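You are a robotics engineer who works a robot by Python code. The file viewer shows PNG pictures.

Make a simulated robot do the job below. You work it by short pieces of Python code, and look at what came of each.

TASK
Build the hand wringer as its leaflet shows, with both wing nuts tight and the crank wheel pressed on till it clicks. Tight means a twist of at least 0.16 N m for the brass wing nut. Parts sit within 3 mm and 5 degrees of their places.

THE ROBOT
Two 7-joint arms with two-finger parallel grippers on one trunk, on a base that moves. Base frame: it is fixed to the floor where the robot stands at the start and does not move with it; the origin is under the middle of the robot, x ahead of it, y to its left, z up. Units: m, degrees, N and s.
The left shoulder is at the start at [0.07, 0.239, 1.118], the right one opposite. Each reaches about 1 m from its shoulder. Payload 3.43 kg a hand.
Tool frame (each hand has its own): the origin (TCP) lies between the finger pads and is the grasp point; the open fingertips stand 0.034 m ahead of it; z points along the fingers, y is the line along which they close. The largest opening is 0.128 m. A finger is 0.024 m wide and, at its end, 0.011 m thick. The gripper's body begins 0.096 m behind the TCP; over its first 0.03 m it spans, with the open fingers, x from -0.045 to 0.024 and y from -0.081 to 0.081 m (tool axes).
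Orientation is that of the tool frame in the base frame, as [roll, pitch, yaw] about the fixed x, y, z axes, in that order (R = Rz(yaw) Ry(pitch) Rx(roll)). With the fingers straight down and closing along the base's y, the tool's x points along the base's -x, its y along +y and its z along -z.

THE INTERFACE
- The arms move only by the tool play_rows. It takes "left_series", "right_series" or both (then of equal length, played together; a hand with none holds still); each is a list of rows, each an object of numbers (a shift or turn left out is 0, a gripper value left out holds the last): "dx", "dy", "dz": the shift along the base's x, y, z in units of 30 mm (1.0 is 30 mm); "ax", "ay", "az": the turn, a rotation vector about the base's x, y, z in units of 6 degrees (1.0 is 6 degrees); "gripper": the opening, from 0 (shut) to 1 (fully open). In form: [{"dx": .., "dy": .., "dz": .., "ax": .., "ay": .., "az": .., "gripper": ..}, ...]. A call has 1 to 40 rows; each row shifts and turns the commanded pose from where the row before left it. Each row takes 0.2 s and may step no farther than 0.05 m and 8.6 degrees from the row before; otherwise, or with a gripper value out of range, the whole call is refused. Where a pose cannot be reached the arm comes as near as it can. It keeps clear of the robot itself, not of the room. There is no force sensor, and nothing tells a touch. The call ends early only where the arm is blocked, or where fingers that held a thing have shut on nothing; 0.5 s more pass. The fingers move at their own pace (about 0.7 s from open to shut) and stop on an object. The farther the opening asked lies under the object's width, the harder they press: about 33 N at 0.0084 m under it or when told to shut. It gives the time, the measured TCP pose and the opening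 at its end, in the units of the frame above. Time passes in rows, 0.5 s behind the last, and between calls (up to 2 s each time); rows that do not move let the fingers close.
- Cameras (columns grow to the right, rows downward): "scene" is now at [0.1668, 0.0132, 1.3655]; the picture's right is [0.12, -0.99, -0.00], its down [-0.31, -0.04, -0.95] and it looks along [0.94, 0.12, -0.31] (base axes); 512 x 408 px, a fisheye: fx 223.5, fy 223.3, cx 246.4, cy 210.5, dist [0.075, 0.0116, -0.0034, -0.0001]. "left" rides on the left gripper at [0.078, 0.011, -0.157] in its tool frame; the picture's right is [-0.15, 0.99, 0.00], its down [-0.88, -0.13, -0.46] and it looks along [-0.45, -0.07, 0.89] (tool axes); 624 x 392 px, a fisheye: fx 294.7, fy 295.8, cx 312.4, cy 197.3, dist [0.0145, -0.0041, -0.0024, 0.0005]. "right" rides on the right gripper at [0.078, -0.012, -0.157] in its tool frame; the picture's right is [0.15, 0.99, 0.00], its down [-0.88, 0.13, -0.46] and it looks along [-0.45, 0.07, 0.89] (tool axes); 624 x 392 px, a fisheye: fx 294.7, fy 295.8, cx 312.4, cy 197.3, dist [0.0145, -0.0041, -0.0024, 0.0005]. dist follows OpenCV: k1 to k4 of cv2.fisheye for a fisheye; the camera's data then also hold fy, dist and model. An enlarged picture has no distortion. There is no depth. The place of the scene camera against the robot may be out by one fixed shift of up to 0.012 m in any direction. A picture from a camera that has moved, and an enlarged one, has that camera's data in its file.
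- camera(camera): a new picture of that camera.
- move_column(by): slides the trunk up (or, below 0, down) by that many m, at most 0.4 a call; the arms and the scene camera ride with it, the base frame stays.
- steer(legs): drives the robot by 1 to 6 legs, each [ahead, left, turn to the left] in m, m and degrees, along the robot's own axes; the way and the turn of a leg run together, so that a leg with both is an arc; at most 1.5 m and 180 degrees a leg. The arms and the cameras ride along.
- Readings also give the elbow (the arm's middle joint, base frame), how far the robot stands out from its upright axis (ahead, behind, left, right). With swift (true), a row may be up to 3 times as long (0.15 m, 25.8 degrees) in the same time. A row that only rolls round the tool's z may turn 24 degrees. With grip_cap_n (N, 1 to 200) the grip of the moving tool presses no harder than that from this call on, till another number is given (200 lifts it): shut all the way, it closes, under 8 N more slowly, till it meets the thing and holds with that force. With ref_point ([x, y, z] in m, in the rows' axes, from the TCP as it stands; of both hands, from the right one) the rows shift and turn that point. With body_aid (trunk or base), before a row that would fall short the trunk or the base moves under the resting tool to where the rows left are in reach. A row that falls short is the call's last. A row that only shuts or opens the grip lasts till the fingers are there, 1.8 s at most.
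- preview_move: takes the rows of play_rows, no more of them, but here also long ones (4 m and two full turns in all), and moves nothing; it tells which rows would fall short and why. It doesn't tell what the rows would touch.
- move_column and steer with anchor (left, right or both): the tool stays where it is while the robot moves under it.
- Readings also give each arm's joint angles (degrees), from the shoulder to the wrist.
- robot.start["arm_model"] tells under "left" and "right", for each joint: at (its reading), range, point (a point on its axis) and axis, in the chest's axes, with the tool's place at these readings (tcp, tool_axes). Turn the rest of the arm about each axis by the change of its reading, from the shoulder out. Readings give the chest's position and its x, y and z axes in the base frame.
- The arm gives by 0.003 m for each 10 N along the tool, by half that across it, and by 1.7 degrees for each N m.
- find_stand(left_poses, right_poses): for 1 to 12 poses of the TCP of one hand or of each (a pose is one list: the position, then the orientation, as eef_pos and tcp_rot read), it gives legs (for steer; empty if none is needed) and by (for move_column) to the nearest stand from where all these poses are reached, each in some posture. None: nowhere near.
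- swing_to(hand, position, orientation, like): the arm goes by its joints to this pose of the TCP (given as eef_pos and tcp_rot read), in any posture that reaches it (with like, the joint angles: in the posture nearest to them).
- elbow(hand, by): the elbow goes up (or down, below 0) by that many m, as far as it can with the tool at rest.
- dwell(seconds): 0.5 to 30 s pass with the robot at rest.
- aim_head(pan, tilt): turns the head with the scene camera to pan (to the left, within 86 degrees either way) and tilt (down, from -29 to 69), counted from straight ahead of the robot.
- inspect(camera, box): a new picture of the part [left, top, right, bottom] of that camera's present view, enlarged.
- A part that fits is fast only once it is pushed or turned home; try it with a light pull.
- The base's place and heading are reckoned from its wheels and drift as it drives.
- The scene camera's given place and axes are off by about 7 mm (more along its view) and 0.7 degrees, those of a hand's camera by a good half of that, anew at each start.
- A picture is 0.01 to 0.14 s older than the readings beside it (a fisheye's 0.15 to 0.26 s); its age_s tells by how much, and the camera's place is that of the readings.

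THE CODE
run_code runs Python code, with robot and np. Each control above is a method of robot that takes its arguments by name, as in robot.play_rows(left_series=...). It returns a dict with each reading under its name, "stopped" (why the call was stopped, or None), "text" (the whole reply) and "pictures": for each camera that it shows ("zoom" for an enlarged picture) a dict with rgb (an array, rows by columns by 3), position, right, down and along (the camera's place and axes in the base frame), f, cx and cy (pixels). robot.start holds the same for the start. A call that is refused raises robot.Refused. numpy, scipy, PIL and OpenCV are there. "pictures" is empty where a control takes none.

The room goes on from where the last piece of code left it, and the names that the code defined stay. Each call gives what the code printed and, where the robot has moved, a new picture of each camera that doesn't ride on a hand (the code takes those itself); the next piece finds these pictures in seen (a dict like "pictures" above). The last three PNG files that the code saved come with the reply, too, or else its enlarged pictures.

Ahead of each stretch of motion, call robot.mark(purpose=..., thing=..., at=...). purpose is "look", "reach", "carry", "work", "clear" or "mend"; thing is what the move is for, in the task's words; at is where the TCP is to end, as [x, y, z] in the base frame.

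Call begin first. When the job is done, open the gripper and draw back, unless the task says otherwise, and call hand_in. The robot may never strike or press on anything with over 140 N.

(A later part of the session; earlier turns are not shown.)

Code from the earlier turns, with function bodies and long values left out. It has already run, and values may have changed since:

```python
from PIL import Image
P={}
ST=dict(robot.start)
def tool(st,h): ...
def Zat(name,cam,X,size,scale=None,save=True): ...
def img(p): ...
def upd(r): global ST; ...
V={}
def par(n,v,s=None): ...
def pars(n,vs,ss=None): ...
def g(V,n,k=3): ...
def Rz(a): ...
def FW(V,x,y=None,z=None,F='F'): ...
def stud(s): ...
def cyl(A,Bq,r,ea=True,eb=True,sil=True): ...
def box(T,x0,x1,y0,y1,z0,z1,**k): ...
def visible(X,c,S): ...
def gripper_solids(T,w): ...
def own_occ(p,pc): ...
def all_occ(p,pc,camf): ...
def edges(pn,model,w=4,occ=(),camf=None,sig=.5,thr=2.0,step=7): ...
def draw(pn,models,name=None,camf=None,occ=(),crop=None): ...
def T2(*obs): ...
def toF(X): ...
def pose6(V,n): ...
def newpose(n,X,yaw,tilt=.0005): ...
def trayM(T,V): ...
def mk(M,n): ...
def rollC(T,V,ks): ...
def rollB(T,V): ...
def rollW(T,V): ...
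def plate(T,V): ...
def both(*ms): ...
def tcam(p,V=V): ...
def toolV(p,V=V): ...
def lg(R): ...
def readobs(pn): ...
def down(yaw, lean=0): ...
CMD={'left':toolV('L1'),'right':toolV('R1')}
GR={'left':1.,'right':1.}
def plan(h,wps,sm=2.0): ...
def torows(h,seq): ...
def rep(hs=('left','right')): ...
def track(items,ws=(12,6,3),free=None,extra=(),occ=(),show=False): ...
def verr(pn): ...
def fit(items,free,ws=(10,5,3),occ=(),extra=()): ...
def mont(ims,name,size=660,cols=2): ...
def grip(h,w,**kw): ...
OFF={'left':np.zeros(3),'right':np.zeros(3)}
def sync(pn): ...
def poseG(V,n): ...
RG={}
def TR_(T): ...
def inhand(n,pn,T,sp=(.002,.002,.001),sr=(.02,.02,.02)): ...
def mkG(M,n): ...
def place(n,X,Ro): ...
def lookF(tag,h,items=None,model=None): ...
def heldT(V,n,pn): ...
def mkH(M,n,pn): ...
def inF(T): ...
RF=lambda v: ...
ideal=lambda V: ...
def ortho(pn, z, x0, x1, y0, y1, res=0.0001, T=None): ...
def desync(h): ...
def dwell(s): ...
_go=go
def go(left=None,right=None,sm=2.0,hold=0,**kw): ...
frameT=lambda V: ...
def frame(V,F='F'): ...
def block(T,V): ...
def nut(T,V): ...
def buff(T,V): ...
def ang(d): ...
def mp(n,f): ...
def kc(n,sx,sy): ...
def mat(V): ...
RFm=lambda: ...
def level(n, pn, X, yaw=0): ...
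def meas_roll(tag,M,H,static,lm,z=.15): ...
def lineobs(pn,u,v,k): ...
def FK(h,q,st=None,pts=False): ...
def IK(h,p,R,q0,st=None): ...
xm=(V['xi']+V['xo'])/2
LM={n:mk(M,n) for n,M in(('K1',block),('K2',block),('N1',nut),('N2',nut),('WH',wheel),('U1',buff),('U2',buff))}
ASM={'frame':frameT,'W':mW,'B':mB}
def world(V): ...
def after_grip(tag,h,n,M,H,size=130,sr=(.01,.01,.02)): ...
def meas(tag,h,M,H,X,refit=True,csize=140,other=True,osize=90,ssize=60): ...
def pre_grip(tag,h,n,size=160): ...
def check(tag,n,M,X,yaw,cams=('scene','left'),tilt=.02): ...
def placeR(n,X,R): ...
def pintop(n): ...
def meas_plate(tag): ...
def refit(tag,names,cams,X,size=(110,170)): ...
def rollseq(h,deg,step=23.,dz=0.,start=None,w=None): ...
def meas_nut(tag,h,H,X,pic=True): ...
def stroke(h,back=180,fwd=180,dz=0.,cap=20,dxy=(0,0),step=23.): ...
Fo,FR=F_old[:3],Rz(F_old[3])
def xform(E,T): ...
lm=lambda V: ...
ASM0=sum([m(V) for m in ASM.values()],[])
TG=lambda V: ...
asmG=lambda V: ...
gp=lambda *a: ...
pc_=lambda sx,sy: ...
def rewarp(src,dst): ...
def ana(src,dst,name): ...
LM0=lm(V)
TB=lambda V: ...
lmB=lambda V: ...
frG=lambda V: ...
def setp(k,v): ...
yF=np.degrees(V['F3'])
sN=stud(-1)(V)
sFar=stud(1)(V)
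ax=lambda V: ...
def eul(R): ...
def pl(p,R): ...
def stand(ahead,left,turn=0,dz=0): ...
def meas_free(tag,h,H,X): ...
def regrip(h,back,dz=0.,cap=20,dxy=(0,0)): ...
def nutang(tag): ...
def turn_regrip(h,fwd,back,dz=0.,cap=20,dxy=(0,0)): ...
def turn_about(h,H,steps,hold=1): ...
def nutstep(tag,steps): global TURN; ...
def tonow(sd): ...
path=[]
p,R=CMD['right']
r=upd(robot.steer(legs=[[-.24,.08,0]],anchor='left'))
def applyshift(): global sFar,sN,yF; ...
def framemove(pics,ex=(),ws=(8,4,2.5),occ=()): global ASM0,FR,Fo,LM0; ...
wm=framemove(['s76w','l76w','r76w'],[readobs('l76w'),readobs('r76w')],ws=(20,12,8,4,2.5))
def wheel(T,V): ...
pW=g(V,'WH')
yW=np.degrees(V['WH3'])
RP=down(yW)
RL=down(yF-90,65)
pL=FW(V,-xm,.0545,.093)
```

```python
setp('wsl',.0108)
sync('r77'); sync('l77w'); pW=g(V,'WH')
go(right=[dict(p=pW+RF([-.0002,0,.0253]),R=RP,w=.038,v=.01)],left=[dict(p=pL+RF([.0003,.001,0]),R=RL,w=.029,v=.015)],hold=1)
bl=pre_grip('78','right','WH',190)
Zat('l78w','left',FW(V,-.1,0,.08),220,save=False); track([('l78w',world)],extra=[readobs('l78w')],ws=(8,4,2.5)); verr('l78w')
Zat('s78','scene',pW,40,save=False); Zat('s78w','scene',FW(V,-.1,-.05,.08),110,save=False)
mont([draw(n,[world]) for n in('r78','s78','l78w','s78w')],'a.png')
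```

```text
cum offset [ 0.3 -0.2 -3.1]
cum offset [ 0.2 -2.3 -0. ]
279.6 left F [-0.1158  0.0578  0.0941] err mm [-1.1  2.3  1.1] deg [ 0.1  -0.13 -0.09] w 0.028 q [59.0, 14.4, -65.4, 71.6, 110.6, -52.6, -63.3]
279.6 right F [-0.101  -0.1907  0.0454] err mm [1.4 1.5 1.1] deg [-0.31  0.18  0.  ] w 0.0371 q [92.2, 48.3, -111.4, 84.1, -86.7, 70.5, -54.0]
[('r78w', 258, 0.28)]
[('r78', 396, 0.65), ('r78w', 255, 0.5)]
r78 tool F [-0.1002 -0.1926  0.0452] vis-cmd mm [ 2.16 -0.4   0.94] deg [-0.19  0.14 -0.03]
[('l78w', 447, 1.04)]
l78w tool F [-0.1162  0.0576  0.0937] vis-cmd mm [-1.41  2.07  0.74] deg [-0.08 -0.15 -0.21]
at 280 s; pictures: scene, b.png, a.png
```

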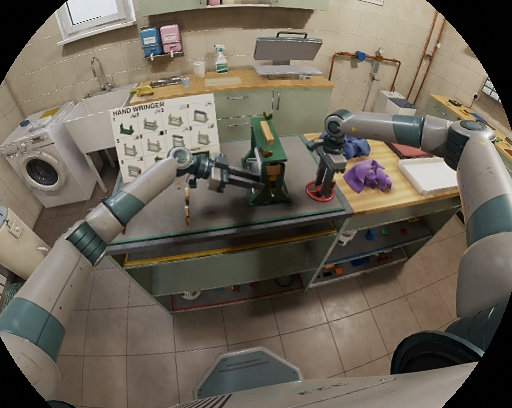

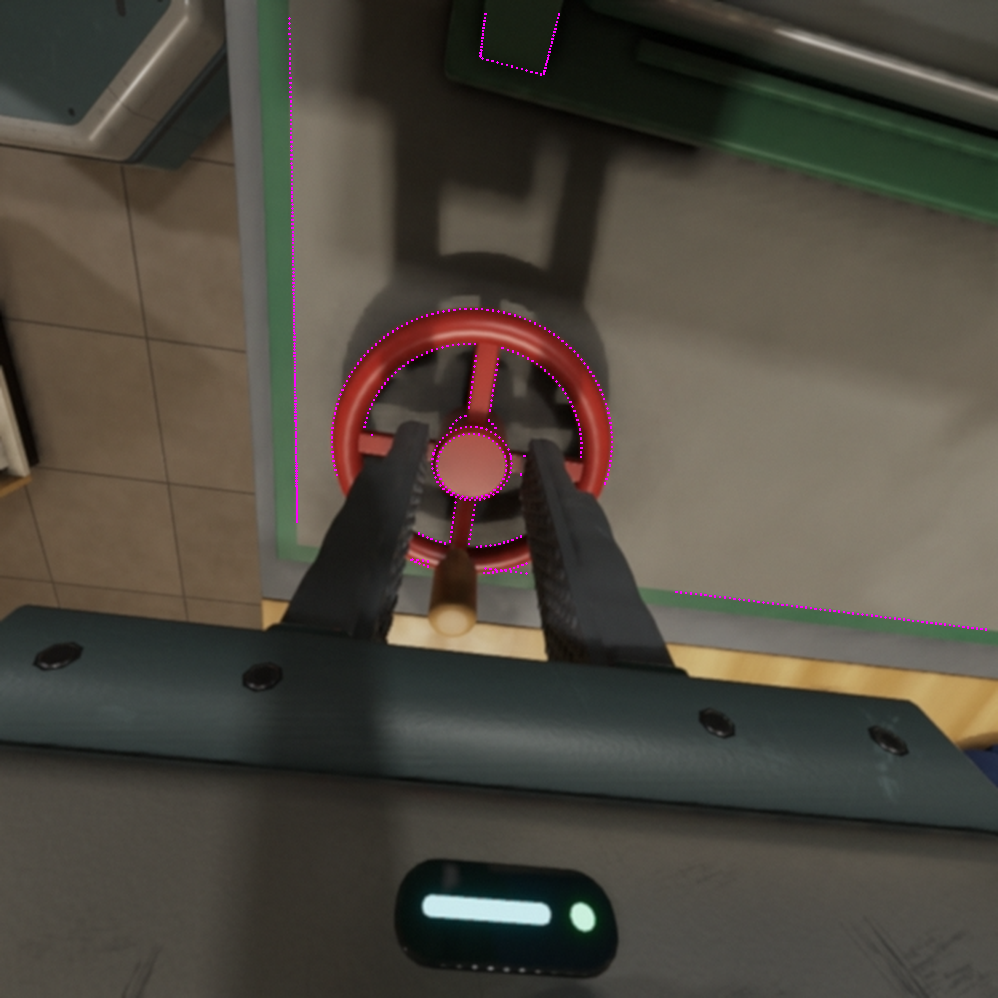

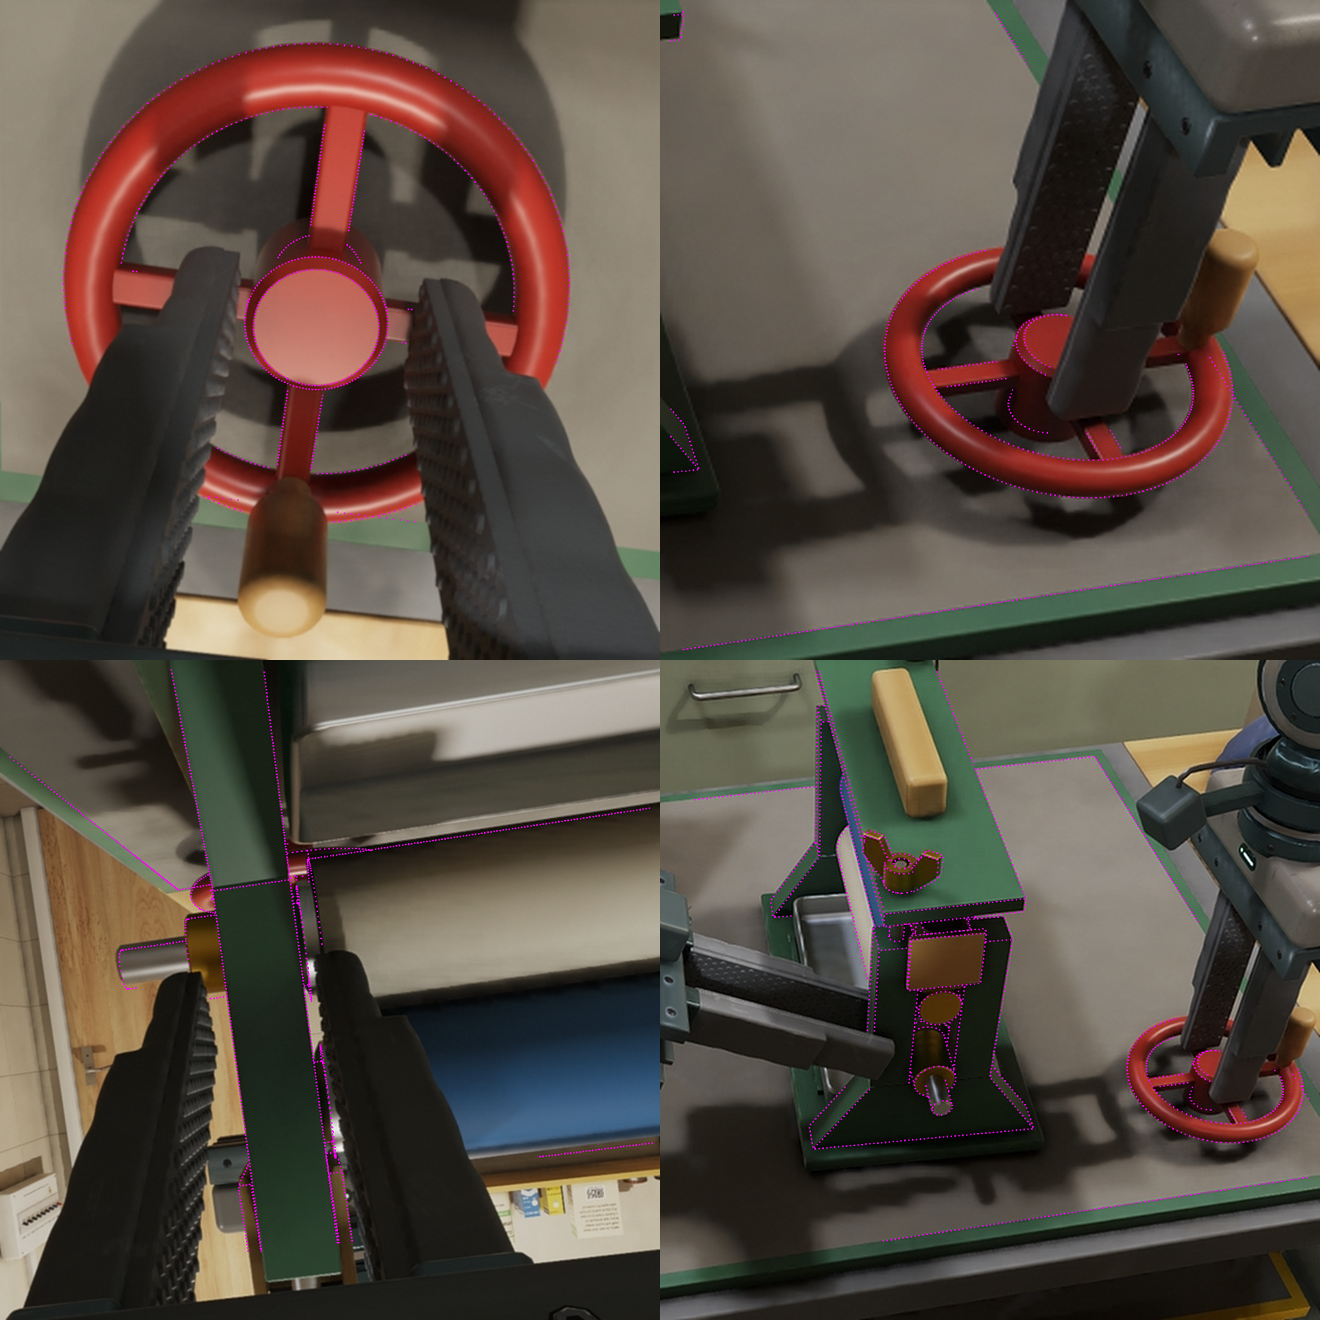

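```python
setp('wsl',.015)
pr,Rr=CMD['right']; pl_,Rl=CMD['left']
a=pr+RF([-.0014,.0002,-.0008]); b=pl_+RF([.0008,-.0022,-.0004])
_go(seqs={'right':[(a,Rr,GR['right']),(a,Rr,GR['right']),(a,Rr,0.)],'left':[(b,Rl,GR['left']),(b,Rl,GR['left']),(b,Rl,0.)]},grip_cap_n=200)
after_grip('79','right','WH',wheel,'HC',size=190,sr=(.02,.02,.05))
Zat('l79w','left',FW(V,-.1,0,.08),220,save=False); Zat('s79w','scene',FW(V,-.05,-.05,.08),120,save=False)
wm=framemove(['s79w','l79w','r79w'],[readobs('l79w'),readobs('r79w')]); verr('l79w')
mont([draw(n,[wm]) for n in('l79w','s79w')],'a.png')
```

```text
280.6 right F [-0.104  -0.1916  0.0447] err mm [-0.2  0.4  1.2] deg [-0.21  0.19 -0.1 ] w 0.0294 q [92.1, 48.6, -111.5, 84.5, -86.7, 70.5, -53.8]
280.6 left F [-0.1142  0.056   0.0931] err mm [-0.3  2.7  0.5] deg [ 0.1  -0.04 -0.17] w 0.0199 q [59.1, 13.9, -65.4, 70.8, 110.6, -52.8, -63.6]
[('r79w', 122, 0.33)]
r79 tool F [-0.1029 -0.1926  0.0447] vis-cmd mm [ 0.86 -0.66  1.22] deg [-0.19  0.18 -0.03]
[('r79', 398, 0.63)]
[ 0.0006 -0.0001  0.0257] [[-1.      0.0028 -0.0012]
 [ 0.0028  1.     -0.0041]
 [ 0.0012 -0.0041 -1.    ]]
cum offset [ 1.2 -0.9 -1.9]
[('s79w', 562, 0.33), ('l79w', 458, 0.77), ('r79w', 128, 0.29)]
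frame moved (array([-0.28,  0.68,  0.  ]), array([0.  , 0.  , 0.04])) board [-0.46  1.03] 0.0
l79w tool F [-0.1155  0.0554  0.0931] vis-cmd mm [-1.54  2.06  0.54] deg [ 0.11 -0.2  -0.27]
at 281 s; pictures: scene, g.png, a.png
```

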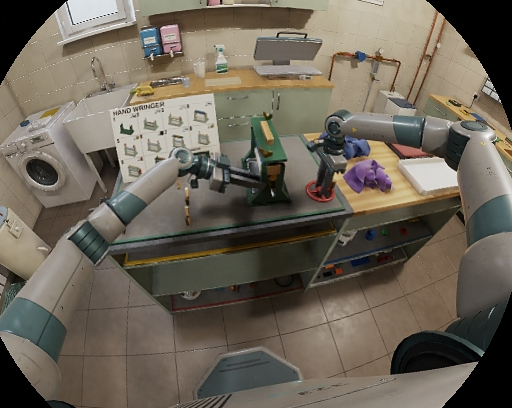

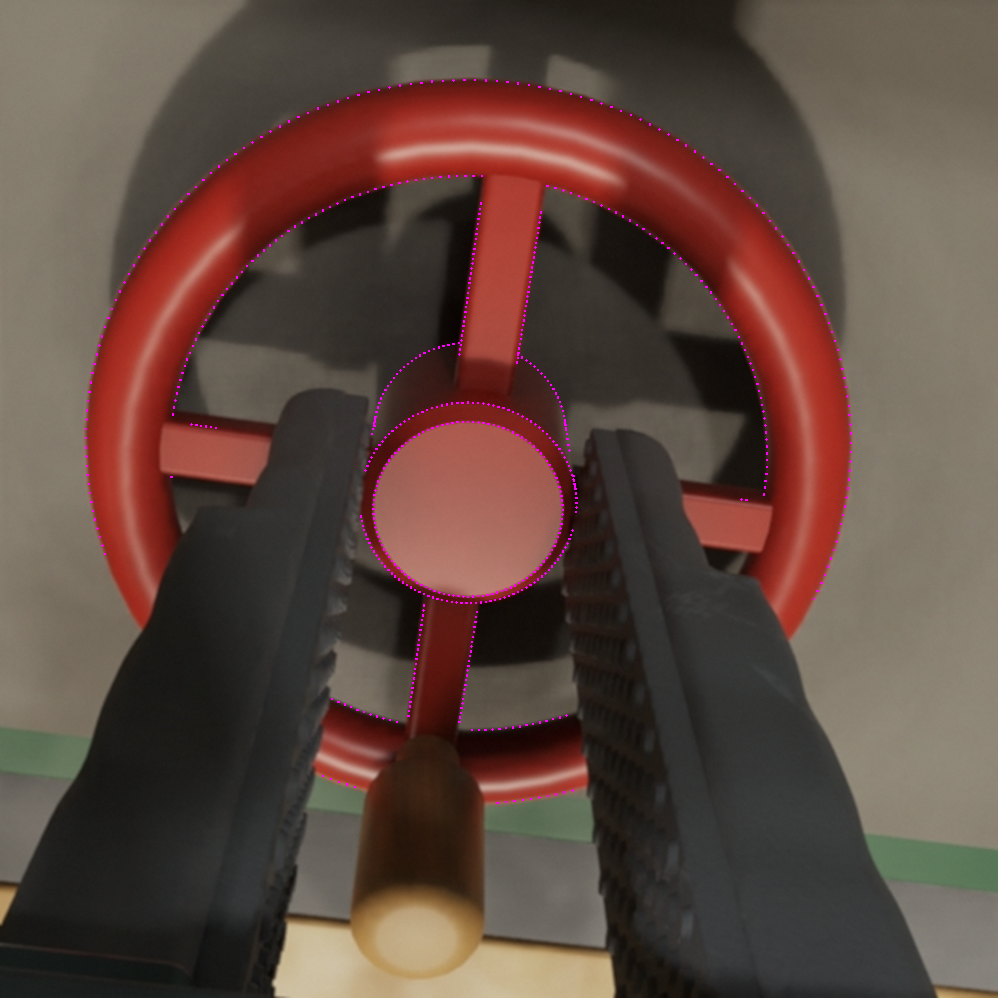

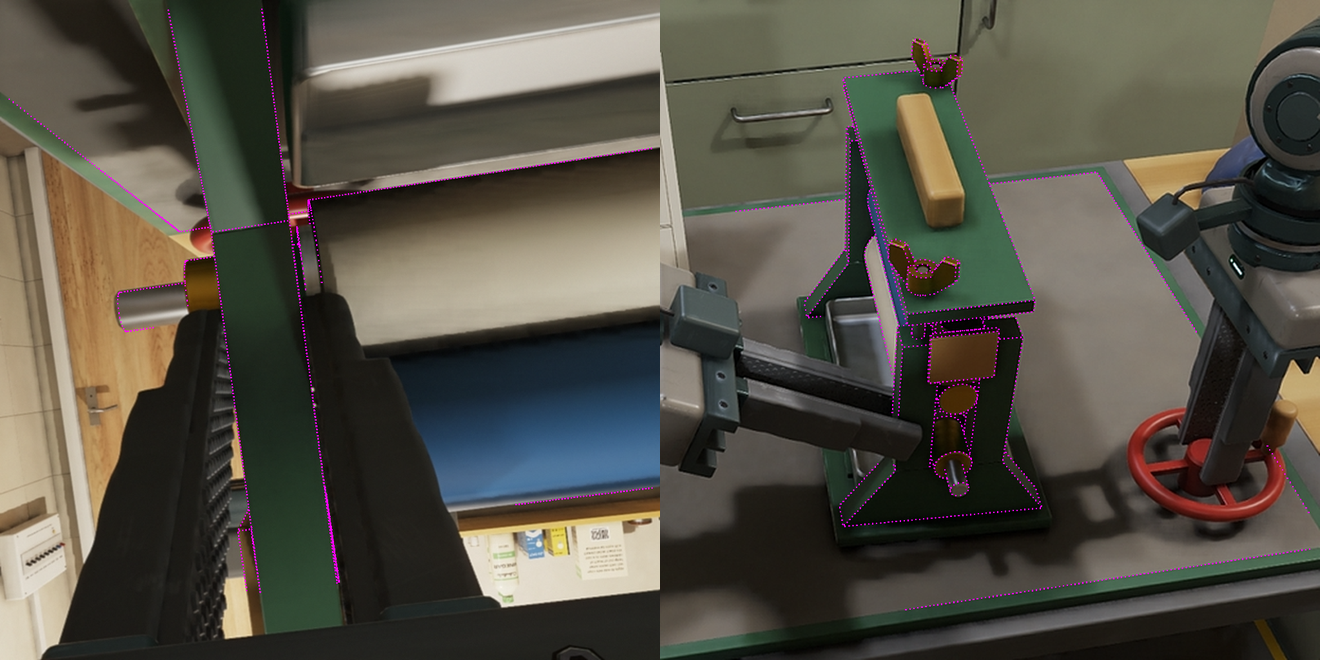

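```python
desync('right')
Rtop=RFm()@np.array([[0,0,1.],[0,-1,0],[1,0,0]]).T; RWf=Rtop@np.diag([-1.,1,-1])
TW=pose6(V,'AW'); print('shaft tip',toF(TW([-V['sL'],0,0])),inF(TW))
def wheelpts():
    a=np.linspace(0,2*np.pi,36); c,s=np.cos(a),np.sin(a)
    return np.concatenate([np.stack([r*c+x,r*s,0*a+z],1) for r,x,z in((.055,0,-.011),(.05,0,-.017),(.05,0,-.005),(.015,0,-.03),(.011,.046,.036))])
def boxd(X,lo,hi): return np.linalg.norm(np.maximum(np.maximum(np.array(lo)-X,X-np.array(hi)),0),axis=1).min()
def carry(p0):
    return [dict(p=p0+RF([-.005,0,.03]),v=.02),dict(p=FW(V,-.21,-.135,.11),R=path[4][1]),dict(p=FW(V,-.245,-.012,.07),R=Rtop),dict(**place('HC',FW(V,-.198,.0006,.062),RWf),v=.01)]
S=plan('right',[dict(p=CMD['right'][0]+[0,0,.025])]+carry(CMD['right'][0]+[0,0,.025]),2.5)
body=np.array([[x,y,z] for x in(-.07,.03) for y in(-.081,.081) for z in(-.096,-.16)])
for p,R,_ in S[::2]:
    X=toF(poseG(V,'HC')(wheelpts())@R.T+p); Bd=toF(body@R.T+p)
    print(toF(p).round(3),'frame',round(min(boxd(X,[-.135,-.075,-.012],[.135,.075,.21]),boxd(X,[-.159,-.006,.056],[0,.006,.068])),3),'table',round(X[:,2].min()+.012,3),round(Bd[:,2].min()+.012,3))
_go(seqs={'right':S},dry=True)
robot.mark(purpose='carry',thing='crank wheel',at=[float(x) for x in FW(V,-.21,.0006,.062)])
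go(right=[dict(p=CMD['right'][0]+[0,0,.025],v=.012)],sm=1)
Zat('r80','right',CMD['right'][0]+CMD['right'][1]@g(V,'HC'),190,save=False); fit([('r80',mkG(wheel,'HC'),dict(camf=tcam))],['HC'],ws=(10,5,3)); print(g(V,'HC',6))
```

```text
shaft tip [-0.1576  0.0006  0.0621] (array([-1.05,  0.56, 61.86]), array([0.  , 0.08, 0.  ]))
[-0.106 -0.191  0.055] frame 0.06 table 0.012 0.163
[-0.11  -0.19   0.091] frame 0.059 table 0.047 0.197
[-0.126 -0.182  0.104] frame 0.045 table 0.058 0.19
[-0.146 -0.171  0.105] frame 0.03 table 0.057 0.158
[-0.167 -0.159  0.107] frame 0.024 table 0.054 0.122
[-0.187 -0.148  0.108] frame 0.026 table 0.055 0.086
[-0.206 -0.135  0.109] frame 0.033 table 0.058 0.055
[-0.216 -0.113  0.103] frame 0.031 table 0.055 0.035
[-0.223 -0.088  0.095] frame 0.03 table 0.049 0.023
[-0.231 -0.063  0.087] frame 0.036 table 0.043 0.015
[-0.238 -0.038  0.078] frame 0.028 table 0.034 0.012
[-0.241 -0.015  0.07 ] frame 0.027 table 0.026 0.011
[-0.23  -0.003  0.064] frame 0.016 table 0.02 0.006
[-0.224  0.     0.061] frame 0.011 table 0.017 0.003
27 rows: every row is in reach
281.8 right F [-0.102  -0.1924  0.0709] err mm [ 3.7 -1.8 -1.9] deg [-0.02  0.    0.03] w 0.0294 q [94.2, 49.2, -110.6, 85.5, -85.9, 73.0, -53.8]
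[('r80', 398, 0.48)]
[ 0.0007 -0.0002  0.0258  0.0005 -0.001   0.0015]
at 282 s; pictures: scene, 1163_zoom.png
```

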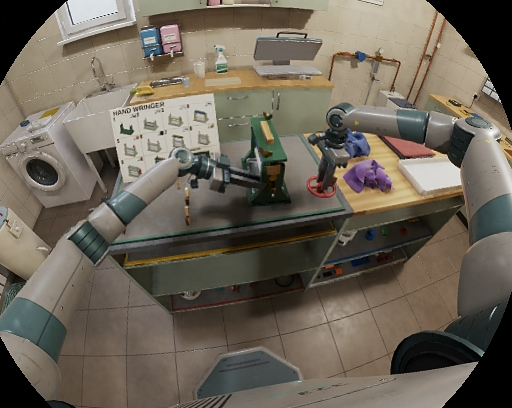

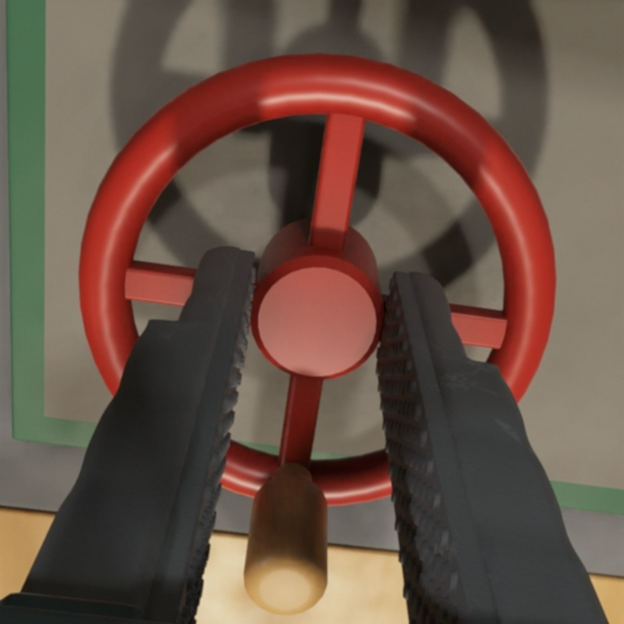

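```python
CMD['right']=(tool(ST,'right')[0],CMD['right'][1]); OFF['right']=np.zeros(3)
w=carry(CMD['right'][0]); w[1]['p']=FW(V,-.215,-.14,.113); w[-1]=dict(**place('HC',FW(V,-.200,.0006,.062),RWf),v=.01)
go(right=w,sm=2.5,hold=2)
def meas_wheel(tag,ws=(8,4,2.5),fr=False):
    a,l,s='r'+tag,'l'+tag,'s'+tag; X=CMD['right'][0]+CMD['right'][1]@(g(V,'HC')+[0,0,.015])
    Zat(a,'right',X,200,save=False); Zat(a+'w','right',X+[0,0,.03],392,save=False); Zat(l,'left',FW(V,-.15,0,.06),170,save=False); Zat(l+'w','left',FW(V,-.1,0,.07),260,save=False)
    Zat(s,'scene',FW(V,-.15,0,.07),48,save=False); Zat(s+'w','scene',FW(V,-.05,-.03,.08),120,save=False)
    fit([(a,mkG(wheel,'HC'),dict(camf=tcam))],['HC'],ws=(10,5,3))
    mh=mkH(wheel,'HC',a); ex=[readobs(a),readobs(l)]; N=[a,a+'w',l,l+'w',s,s+'w']
    if fr: framemove([a+'w',l+'w',s+'w'],ex,ws=(14,8,4,2.5),occ=mh(V)); applyshift()
    track([(n,world) for n in N],extra=ex,occ=mh(V),ws=ws); verr(a); verr(l)
    print('wheel by hand',inF(heldT(V,'HC',a)),'in hand',g(V,'HC',6))
    o,R=TR_(heldT(V,'HC',a)); RG['XC']=R; pars('XC',list(o)+[0,0,0],[.005]*3+[.03]*3); m2=mkG(wheel,'XC')
    fit([(a,m2),(l,m2),(s,m2)],['XC'],ws=(6,3,2.5),occ=world(V)); T=poseG(V,'XC'); TW=pose6(V,'AW')
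    print('wheel by all',inF(T),'mouth',(toF(T([0,0,-.030]))*1000).round(2),'shaft tip',(toF(TW([-V['sL'],0,0]))*1000).round(2))
    mont([draw(n,[world,m2]) for n in(a,l,s,s+'w')],'a.png')
meas_wheel('81')
```

```text
288.2 right F [-0.2273  0.0028  0.0619] err mm [-1.5  2.5  0.5] deg [-0.18  0.49  0.11] w 0.0294 q [-14.8, -2.7, -11.1, 125.3, -36.3, -24.5, -151.8]
[('r81', 374, 0.94)]
[('r81', 368, 0.7), ('r81w', 339, 0.82), ('l81', 439, 0.84), ('l81w', 412, 0.73), ('s81', 438, 0.82), ('s81w', 535, 0.36)]
r81 tool F [-0.226   0.0036  0.062 ] vis-cmd mm [-0.17  3.29  0.64] deg [-0.08  0.31  0.32]
l81 tool F [-0.1152  0.0544  0.093 ] vis-cmd mm [-1.29  1.14  0.4 ] deg [ 0.06 -0.17 -0.23]
wheel by hand (array([-199.9 ,    4.03,   62.84]), array([ 93.87,  89.49, -85.87])) in hand [ 0.001  -0.0002  0.026   0.0016  0.0051  0.009 ]
[('r81', 368, 0.84), ('l81', 284, 0.95), ('s81', 244, 0.9)]
wheel by all (array([-199.02,    3.95,   62.43]), array([  57.07,   89.52, -122.66])) mouth [-169.02    4.1    62.3 ] shaft tip [-157.64    0.56   62.08]
at 288 s; pictures: scene, a.png
```

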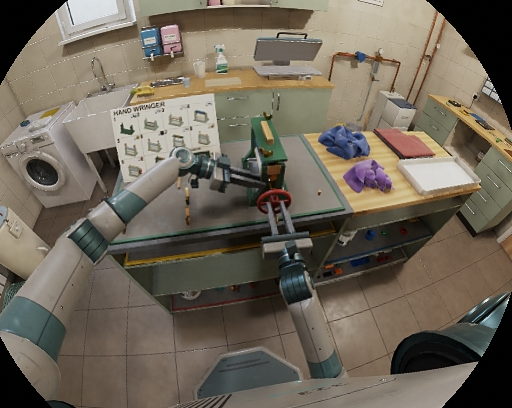

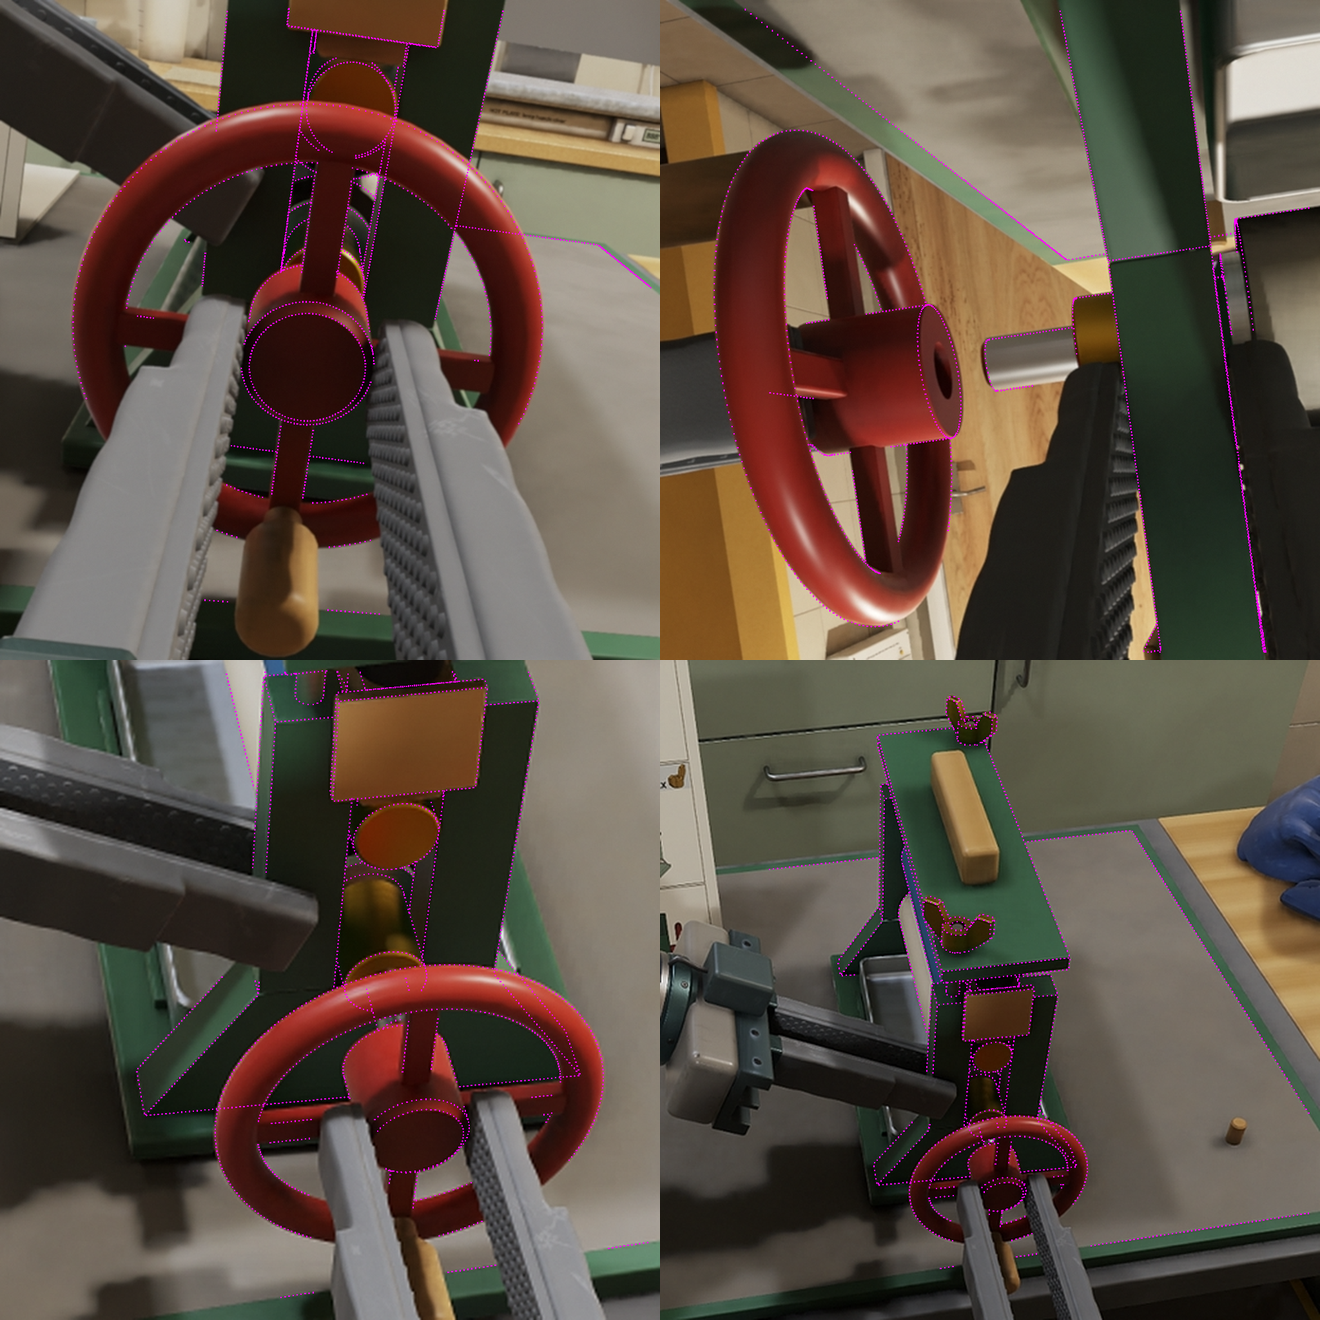

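```python
aw=g(V,'AW',6).copy()
fit([('l81',ASM['W']),('l81w',ASM['W']),('s79w',ASM['W']),('s77w',ASM['W']),('l77w',ASM['W']),('l76w',ASM['W']),('s76w',ASM['W'])],['AW'],ws=(4,2.5),occ=world(V)); TW=pose6(V,'AW'); print(inF(TW),toF(TW([-V['sL'],0,0])))
p,R=CMD['right']
go(right=[dict(p=p+RF([.0068,-.0029,-.0002]),R=Rz(np.radians(-.25))@R,T=2)],sm=1,hold=2)
meas_wheel('82')
```

```text
[('l81', 89, 1.04), ('l81w', 92, 0.37), ('s79w', 39, 0.91), ('s77w', 40, 0.73), ('l77w', 108, 0.37), ('l76w', 75, 0.39), ('s76w', 40, 0.75)]
(array([-1.06,  0.71, 61.99]), array([ 0.  , -0.08,  0.01])) [-0.1577  0.0007  0.0618]
289.3 right F [-0.22   -0.0022  0.0607] err mm [-1.   0.4 -0.5] deg [-0.27  0.15 -0.04] w 0.0294 q [-14.1, -2.8, -10.3, 124.2, -36.6, -23.8, -151.2]
[('r82', 368, 1.09)]
[('r82', 404, 0.89), ('r82w', 352, 0.87), ('l82', 435, 0.81), ('l82w', 410, 0.81), ('s82', 417, 0.79), ('s82w', 526, 0.36)]
r82 tool F [-0.2191 -0.0011  0.0599] vis-cmd mm [-0.08  1.42 -1.26] deg [-0.13 -0.01  0.06]
l82 tool F [-0.1153  0.0544  0.0929] vis-cmd mm [-1.3   1.15  0.28] deg [ 0.03 -0.19 -0.24]
wheel by hand (array([-192.93,   -0.99,   60.87]), array([146.84,  89.52, -33.42])) in hand [ 0.001  -0.0001  0.0261  0.0018  0.0059  0.0039]
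[('r82', 362, 0.92), ('l82', 254, 0.86), ('s82', 231, 1.08)]
wheel by all (array([-192.44,   -1.05,   60.56]), array([106.32,  89.68, -73.82])) mouth [-162.44   -1.13   60.6 ] shaft tip [-157.66    0.68   61.77]
at 289 s; pictures: scene, a.png
```

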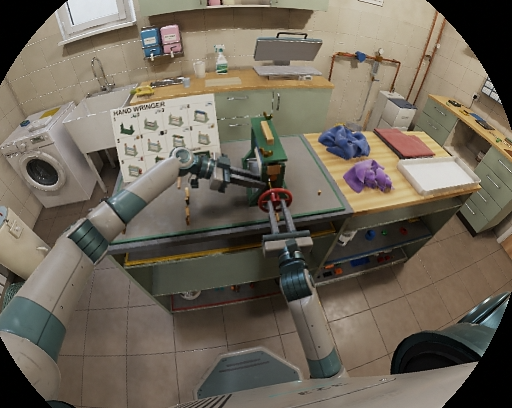

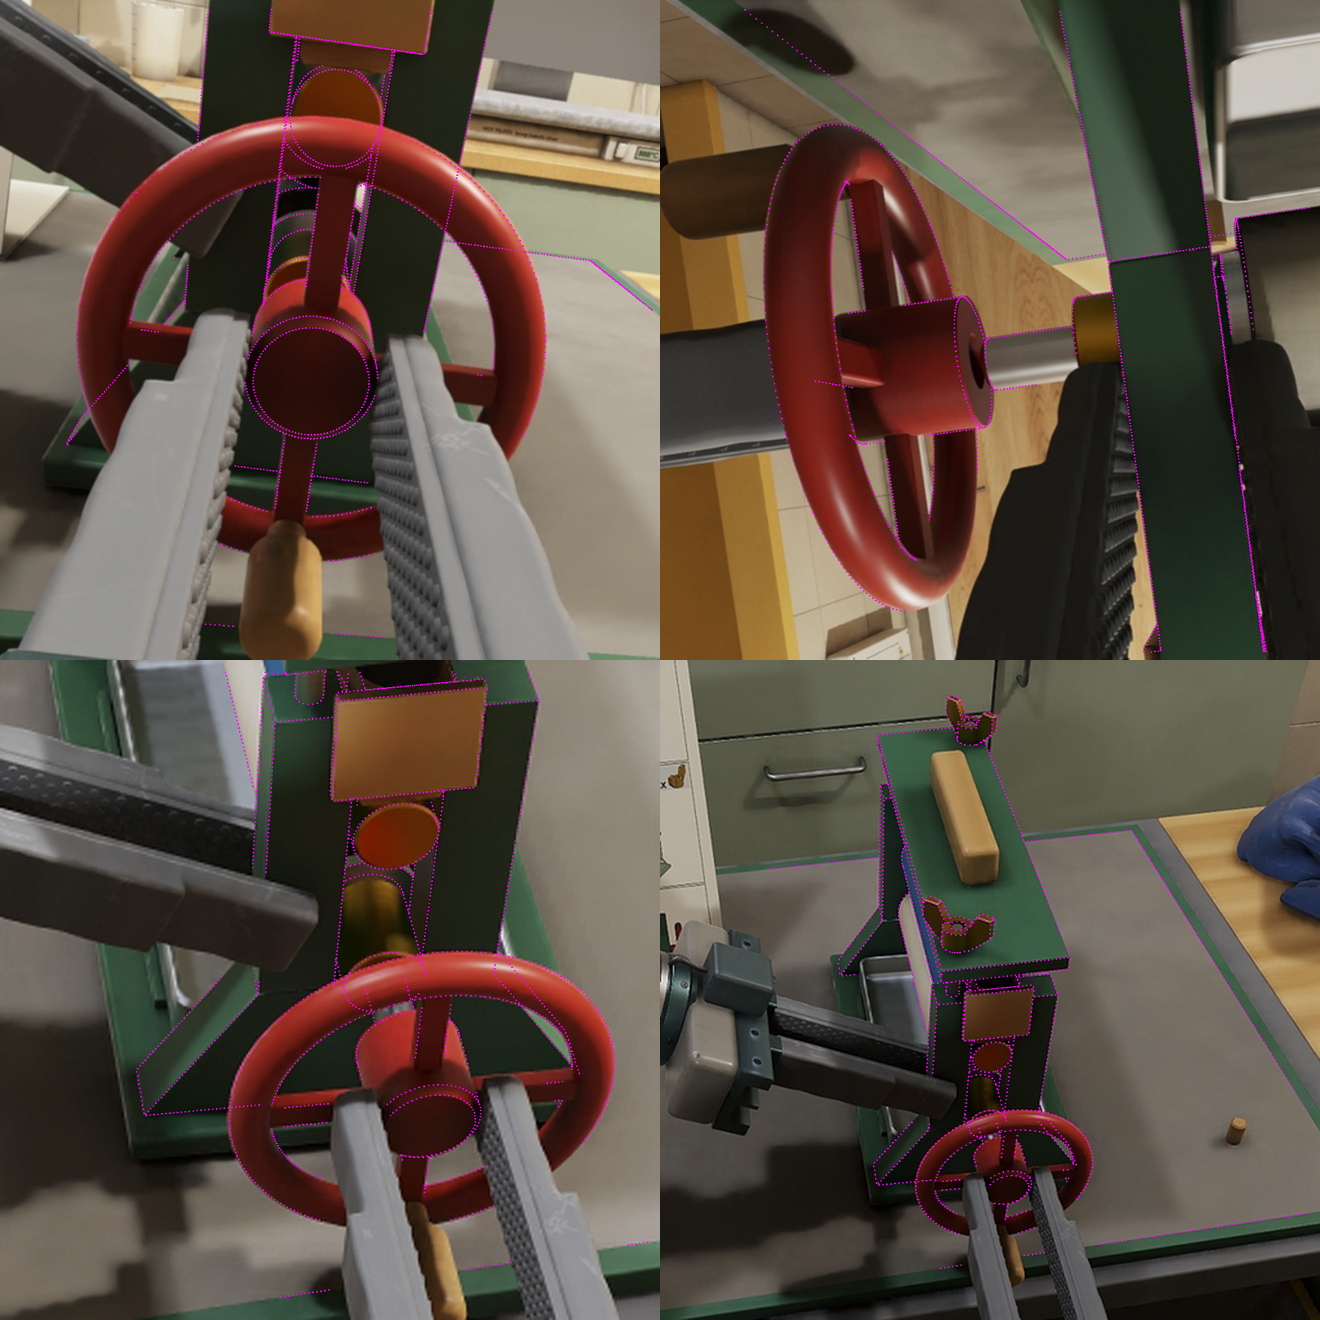

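```python
p,R=CMD['right']
go(right=[dict(p=p+RF([.0026,.0010,.0008]),T=1)],sm=1,hold=2)
meas_wheel('83')
```

```text
290.3 right F [-0.2169 -0.0002  0.0625] err mm [-0.5  1.4  0.5] deg [-0.24  0.05  0.16] w 0.0294 q [-13.6, -2.8, -10.5, 124.0, -36.6, -24.2, -151.3]
[('r83', 371, 1.03)]
[('r83', 370, 0.84), ('r83w', 332, 0.86), ('l83', 437, 0.79), ('l83w', 412, 0.8), ('s83', 400, 0.76), ('s83w', 525, 0.35)]
r83 tool F [-0.216   0.0002  0.0613] vis-cmd mm [ 0.37  1.73 -0.7 ] deg [-0.15 -0.03  0.1 ]
l83 tool F [-0.1153  0.0544  0.0929] vis-cmd mm [-1.3   1.15  0.29] deg [ 0.03 -0.19 -0.24]
wheel by hand (array([-189.93,    0.36,   62.26]), array([147.26,  89.5 , -32.98])) in hand [ 0.001  -0.0002  0.0261  0.0021  0.0059  0.0037]
[('r83', 363, 0.7), ('l83', 241, 1.15), ('s83', 237, 0.88)]
wheel by all (array([-189.27,    0.28,   61.89]), array([101.17,  89.61, -78.97])) mouth [-159.27    0.2    61.93] shaft tip [-157.66    0.68   61.77]
at 290 s; pictures: scene, a.png
```

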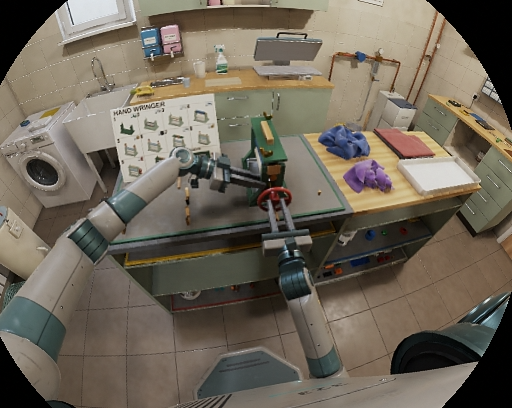

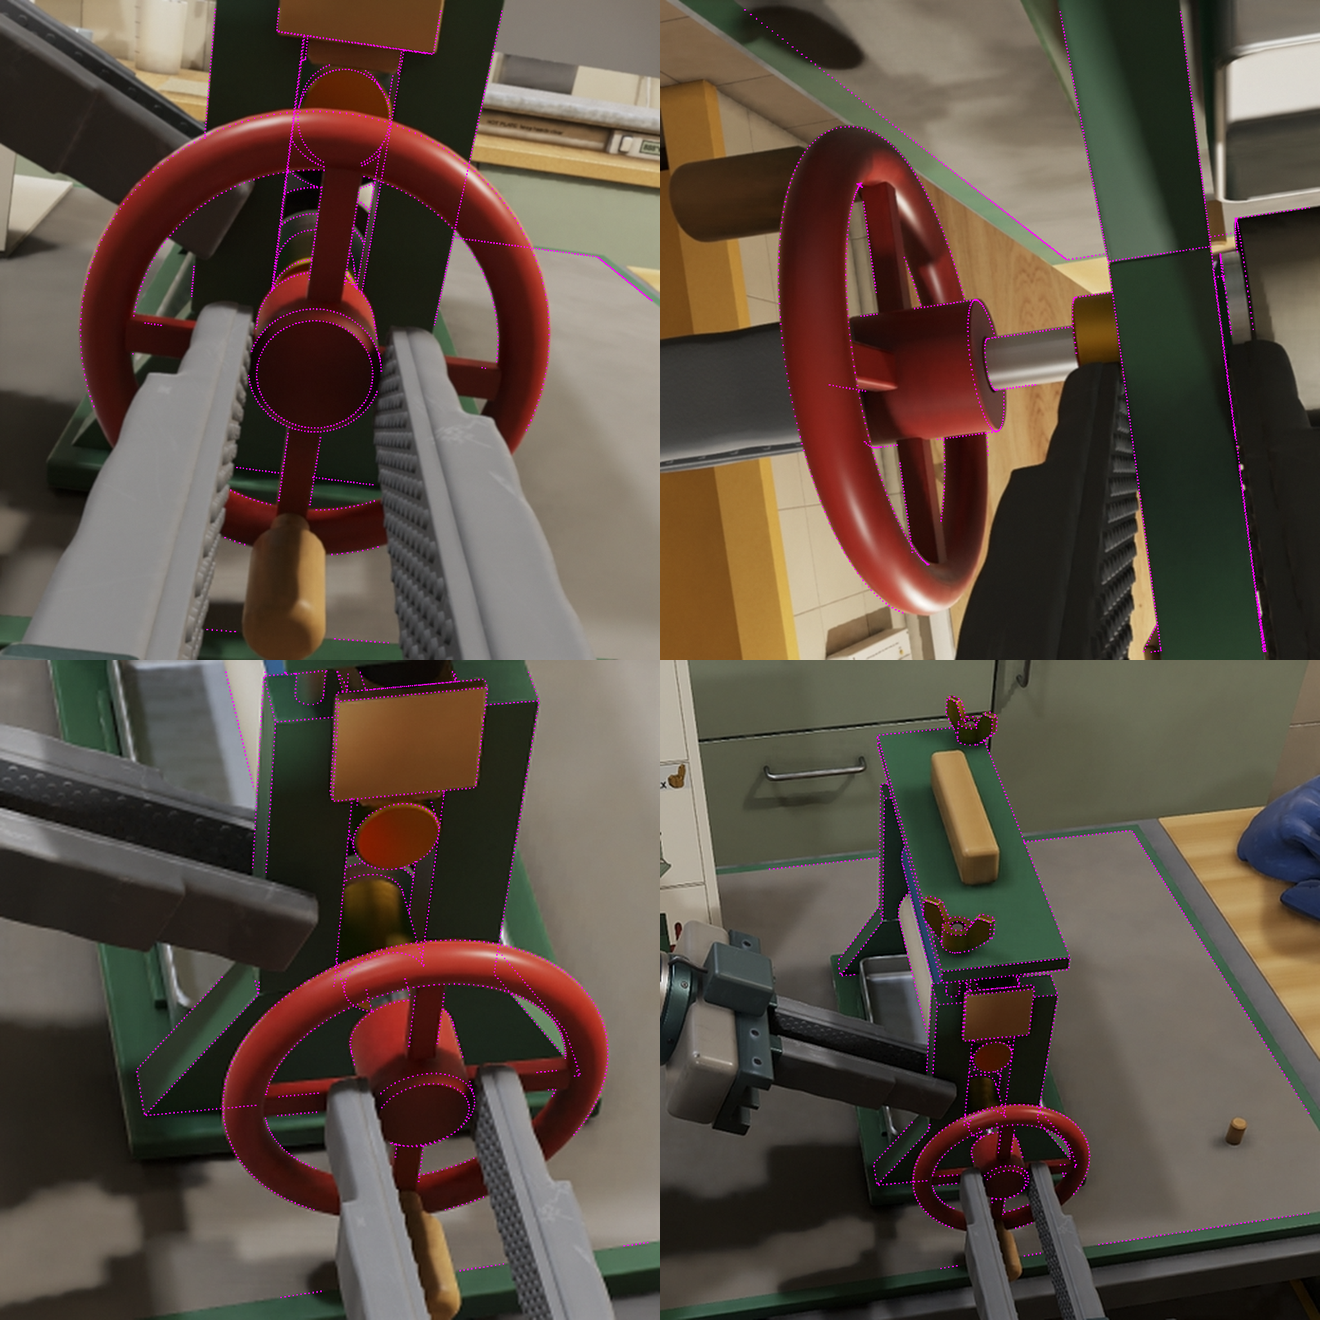

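```python
p,R=CMD['right']
robot.mark(purpose='work',thing='crank wheel',at=[float(x) for x in FW(V,-.192,.0006,.061)])
_go(seqs={'right':[(p+RF([x,.0002,0]),R,0.) for x in(.0015,.004,.007,.010,.013,.013)]})
meas_wheel('84')
```

```text
291.7 right F [-0.2044 -0.0002  0.062 ] err mm [-1.   1.2  0. ] deg [-0.24  0.05  0.06] w 0.0294 q [-11.8, -2.5, -10.4, 122.7, -36.3, -24.6, -151.0]
[('r84', 370, 1.04)]
[('r84', 349, 0.74), ('r84w', 320, 0.92), ('l84', 415, 0.88), ('l84w', 403, 0.84), ('s84', 393, 0.79), ('s84w', 515, 0.35)]
r84 tool F [-0.2044  0.0004  0.0612] vis-cmd mm [-1.06  1.76 -0.81] deg [-0.18 -0.01  0.07]
l84 tool F [-0.1152  0.0546  0.0929] vis-cmd mm [-1.29  1.26  0.32] deg [ 0.04 -0.18 -0.25]
wheel by hand (array([-178.34,    0.59,   62.11]), array([173.  ,  89.48,  -7.24])) in hand [ 0.001  -0.0002  0.0261  0.0016  0.0078 -0.0004]
[('r84', 370, 0.92), ('l84', 180, 1.19), ('s84', 237, 1.39)]
wheel by all (array([-178.  ,    0.54,   61.85]), array([156.98,  89.76, -23.21])) mouth [-148.      0.44   61.97] shaft tip [-157.66    0.68   61.77]
at 292 s; pictures: scene, a.png
```

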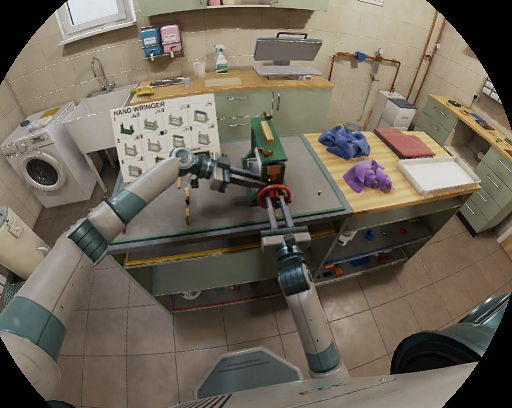

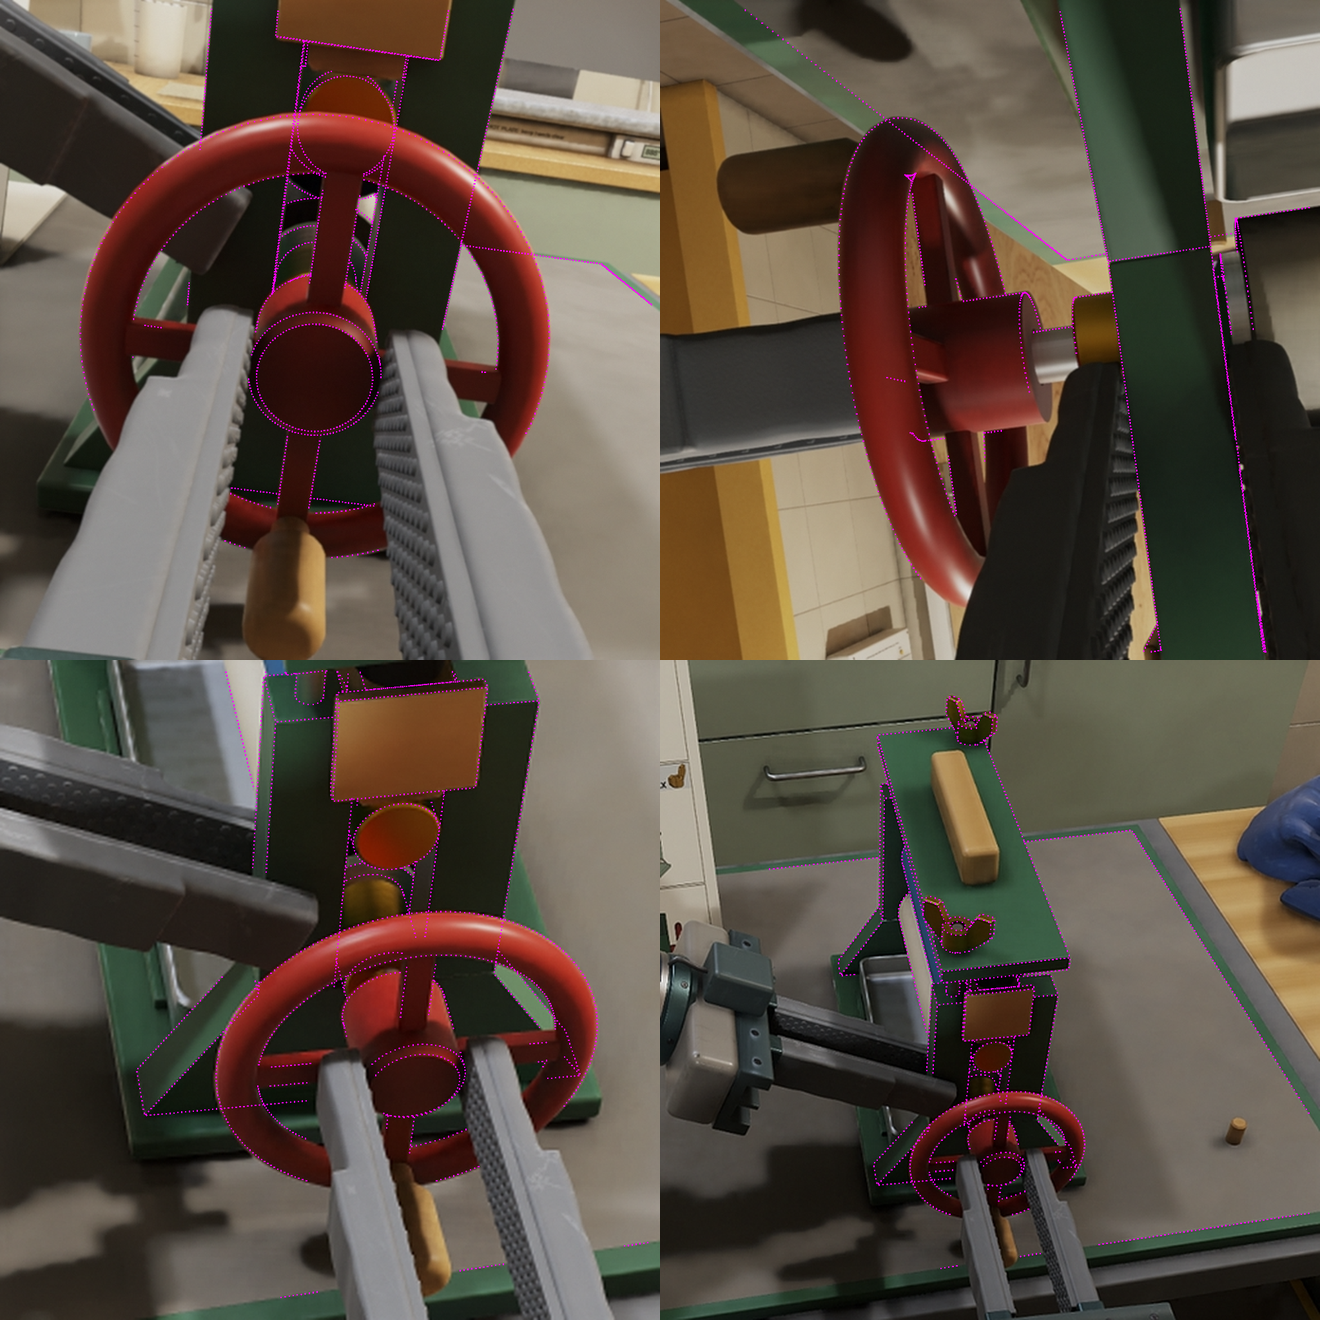

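```python
def meas_press(tag):
    import io,contextlib
    mW=ASM.pop('W')
    with contextlib.redirect_stdout(io.StringIO()) as o: meas_wheel(tag,fr=True)
    print('\n'.join(x for x in o.getvalue().split('\n') if not x.startswith('[(')))
    a,l,s='r'+tag,'l'+tag,'s'+tag; m2=mkG(wheel,'XC'); Zat(l+'z','left',FW(V,-.125,0,.055),80,save=False)
    fit([(l,mW),(l+'w',mW),(l+'z',mW)],lambda k:k in('AW0',),ws=(14,8,4,2.5),occ=world(V)+m2(V)); ASM['W']=mW
    TW=pose6(V,'AW'); T=poseG(V,'XC'); print('roller',inF(TW),'gap mm',((toF(TW([-V['bLw'],0,0]))-toF(T([0,0,-.030])))*1000).round(2))
    b=lambda im:Image.fromarray(np.clip(np.array(im)*1.6,0,255).astype(np.uint8))
    mont([b(img(P[l+'z'])),b(draw(l+'z',[world,m2])),draw(a,[world,m2]),draw(s+'w',[world,m2])],'a.png')
p,R=CMD['right']
_go(seqs={'right':[(p+RF([x,0,0]),R,0.) for x in(.003,.006,.009,.012,.015,.015)]})
meas_press('85')
```

```text
293.0 right F [-0.1934 -0.0004  0.0615] err mm [-5.1  0.9 -0.5] deg [-0.22 -0.09  0.06] w 0.0294 q [-10.2, -2.3, -10.3, 121.2, -36.3, -24.8, -150.7]
frame moved (array([-0.02,  0.22,  0.  ]), array([0.  , 0.  , 0.04])) board [-0.07  0.55] 0.0
r85 tool F [-0.1938  0.0005  0.0612] vis-cmd mm [-5.49  1.92 -0.75] deg [-0.18 -0.03  0.08]
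l85 tool F [-0.1152  0.0548  0.0929] vis-cmd mm [-1.32  1.6   0.32] deg [ 0.2  -0.17 -0.32]
wheel by hand (array([-167.69,    0.6 ,   62.1 ]), array([162.64,  89.49, -17.53])) in hand [ 0.0009 -0.0001  0.0262 -0.0002  0.007   0.0011]
wheel by all (array([-167.98,    0.66,   62.11]), array([-119.86,   89.87,   59.94])) mouth [-137.98    0.56   62.14] shaft tip [-157.66    0.68   61.77]

[('l85', 71, 1.6), ('l85w', 85, 1.36), ('l85z', 124, 2.38)]
roller (array([-0.92,  0.68, 61.99]), array([ 0.  , -0.08,  0.01])) gap mm [ 1.61  0.1  -0.33]
at 293 s; pictures: scene, a.png
```

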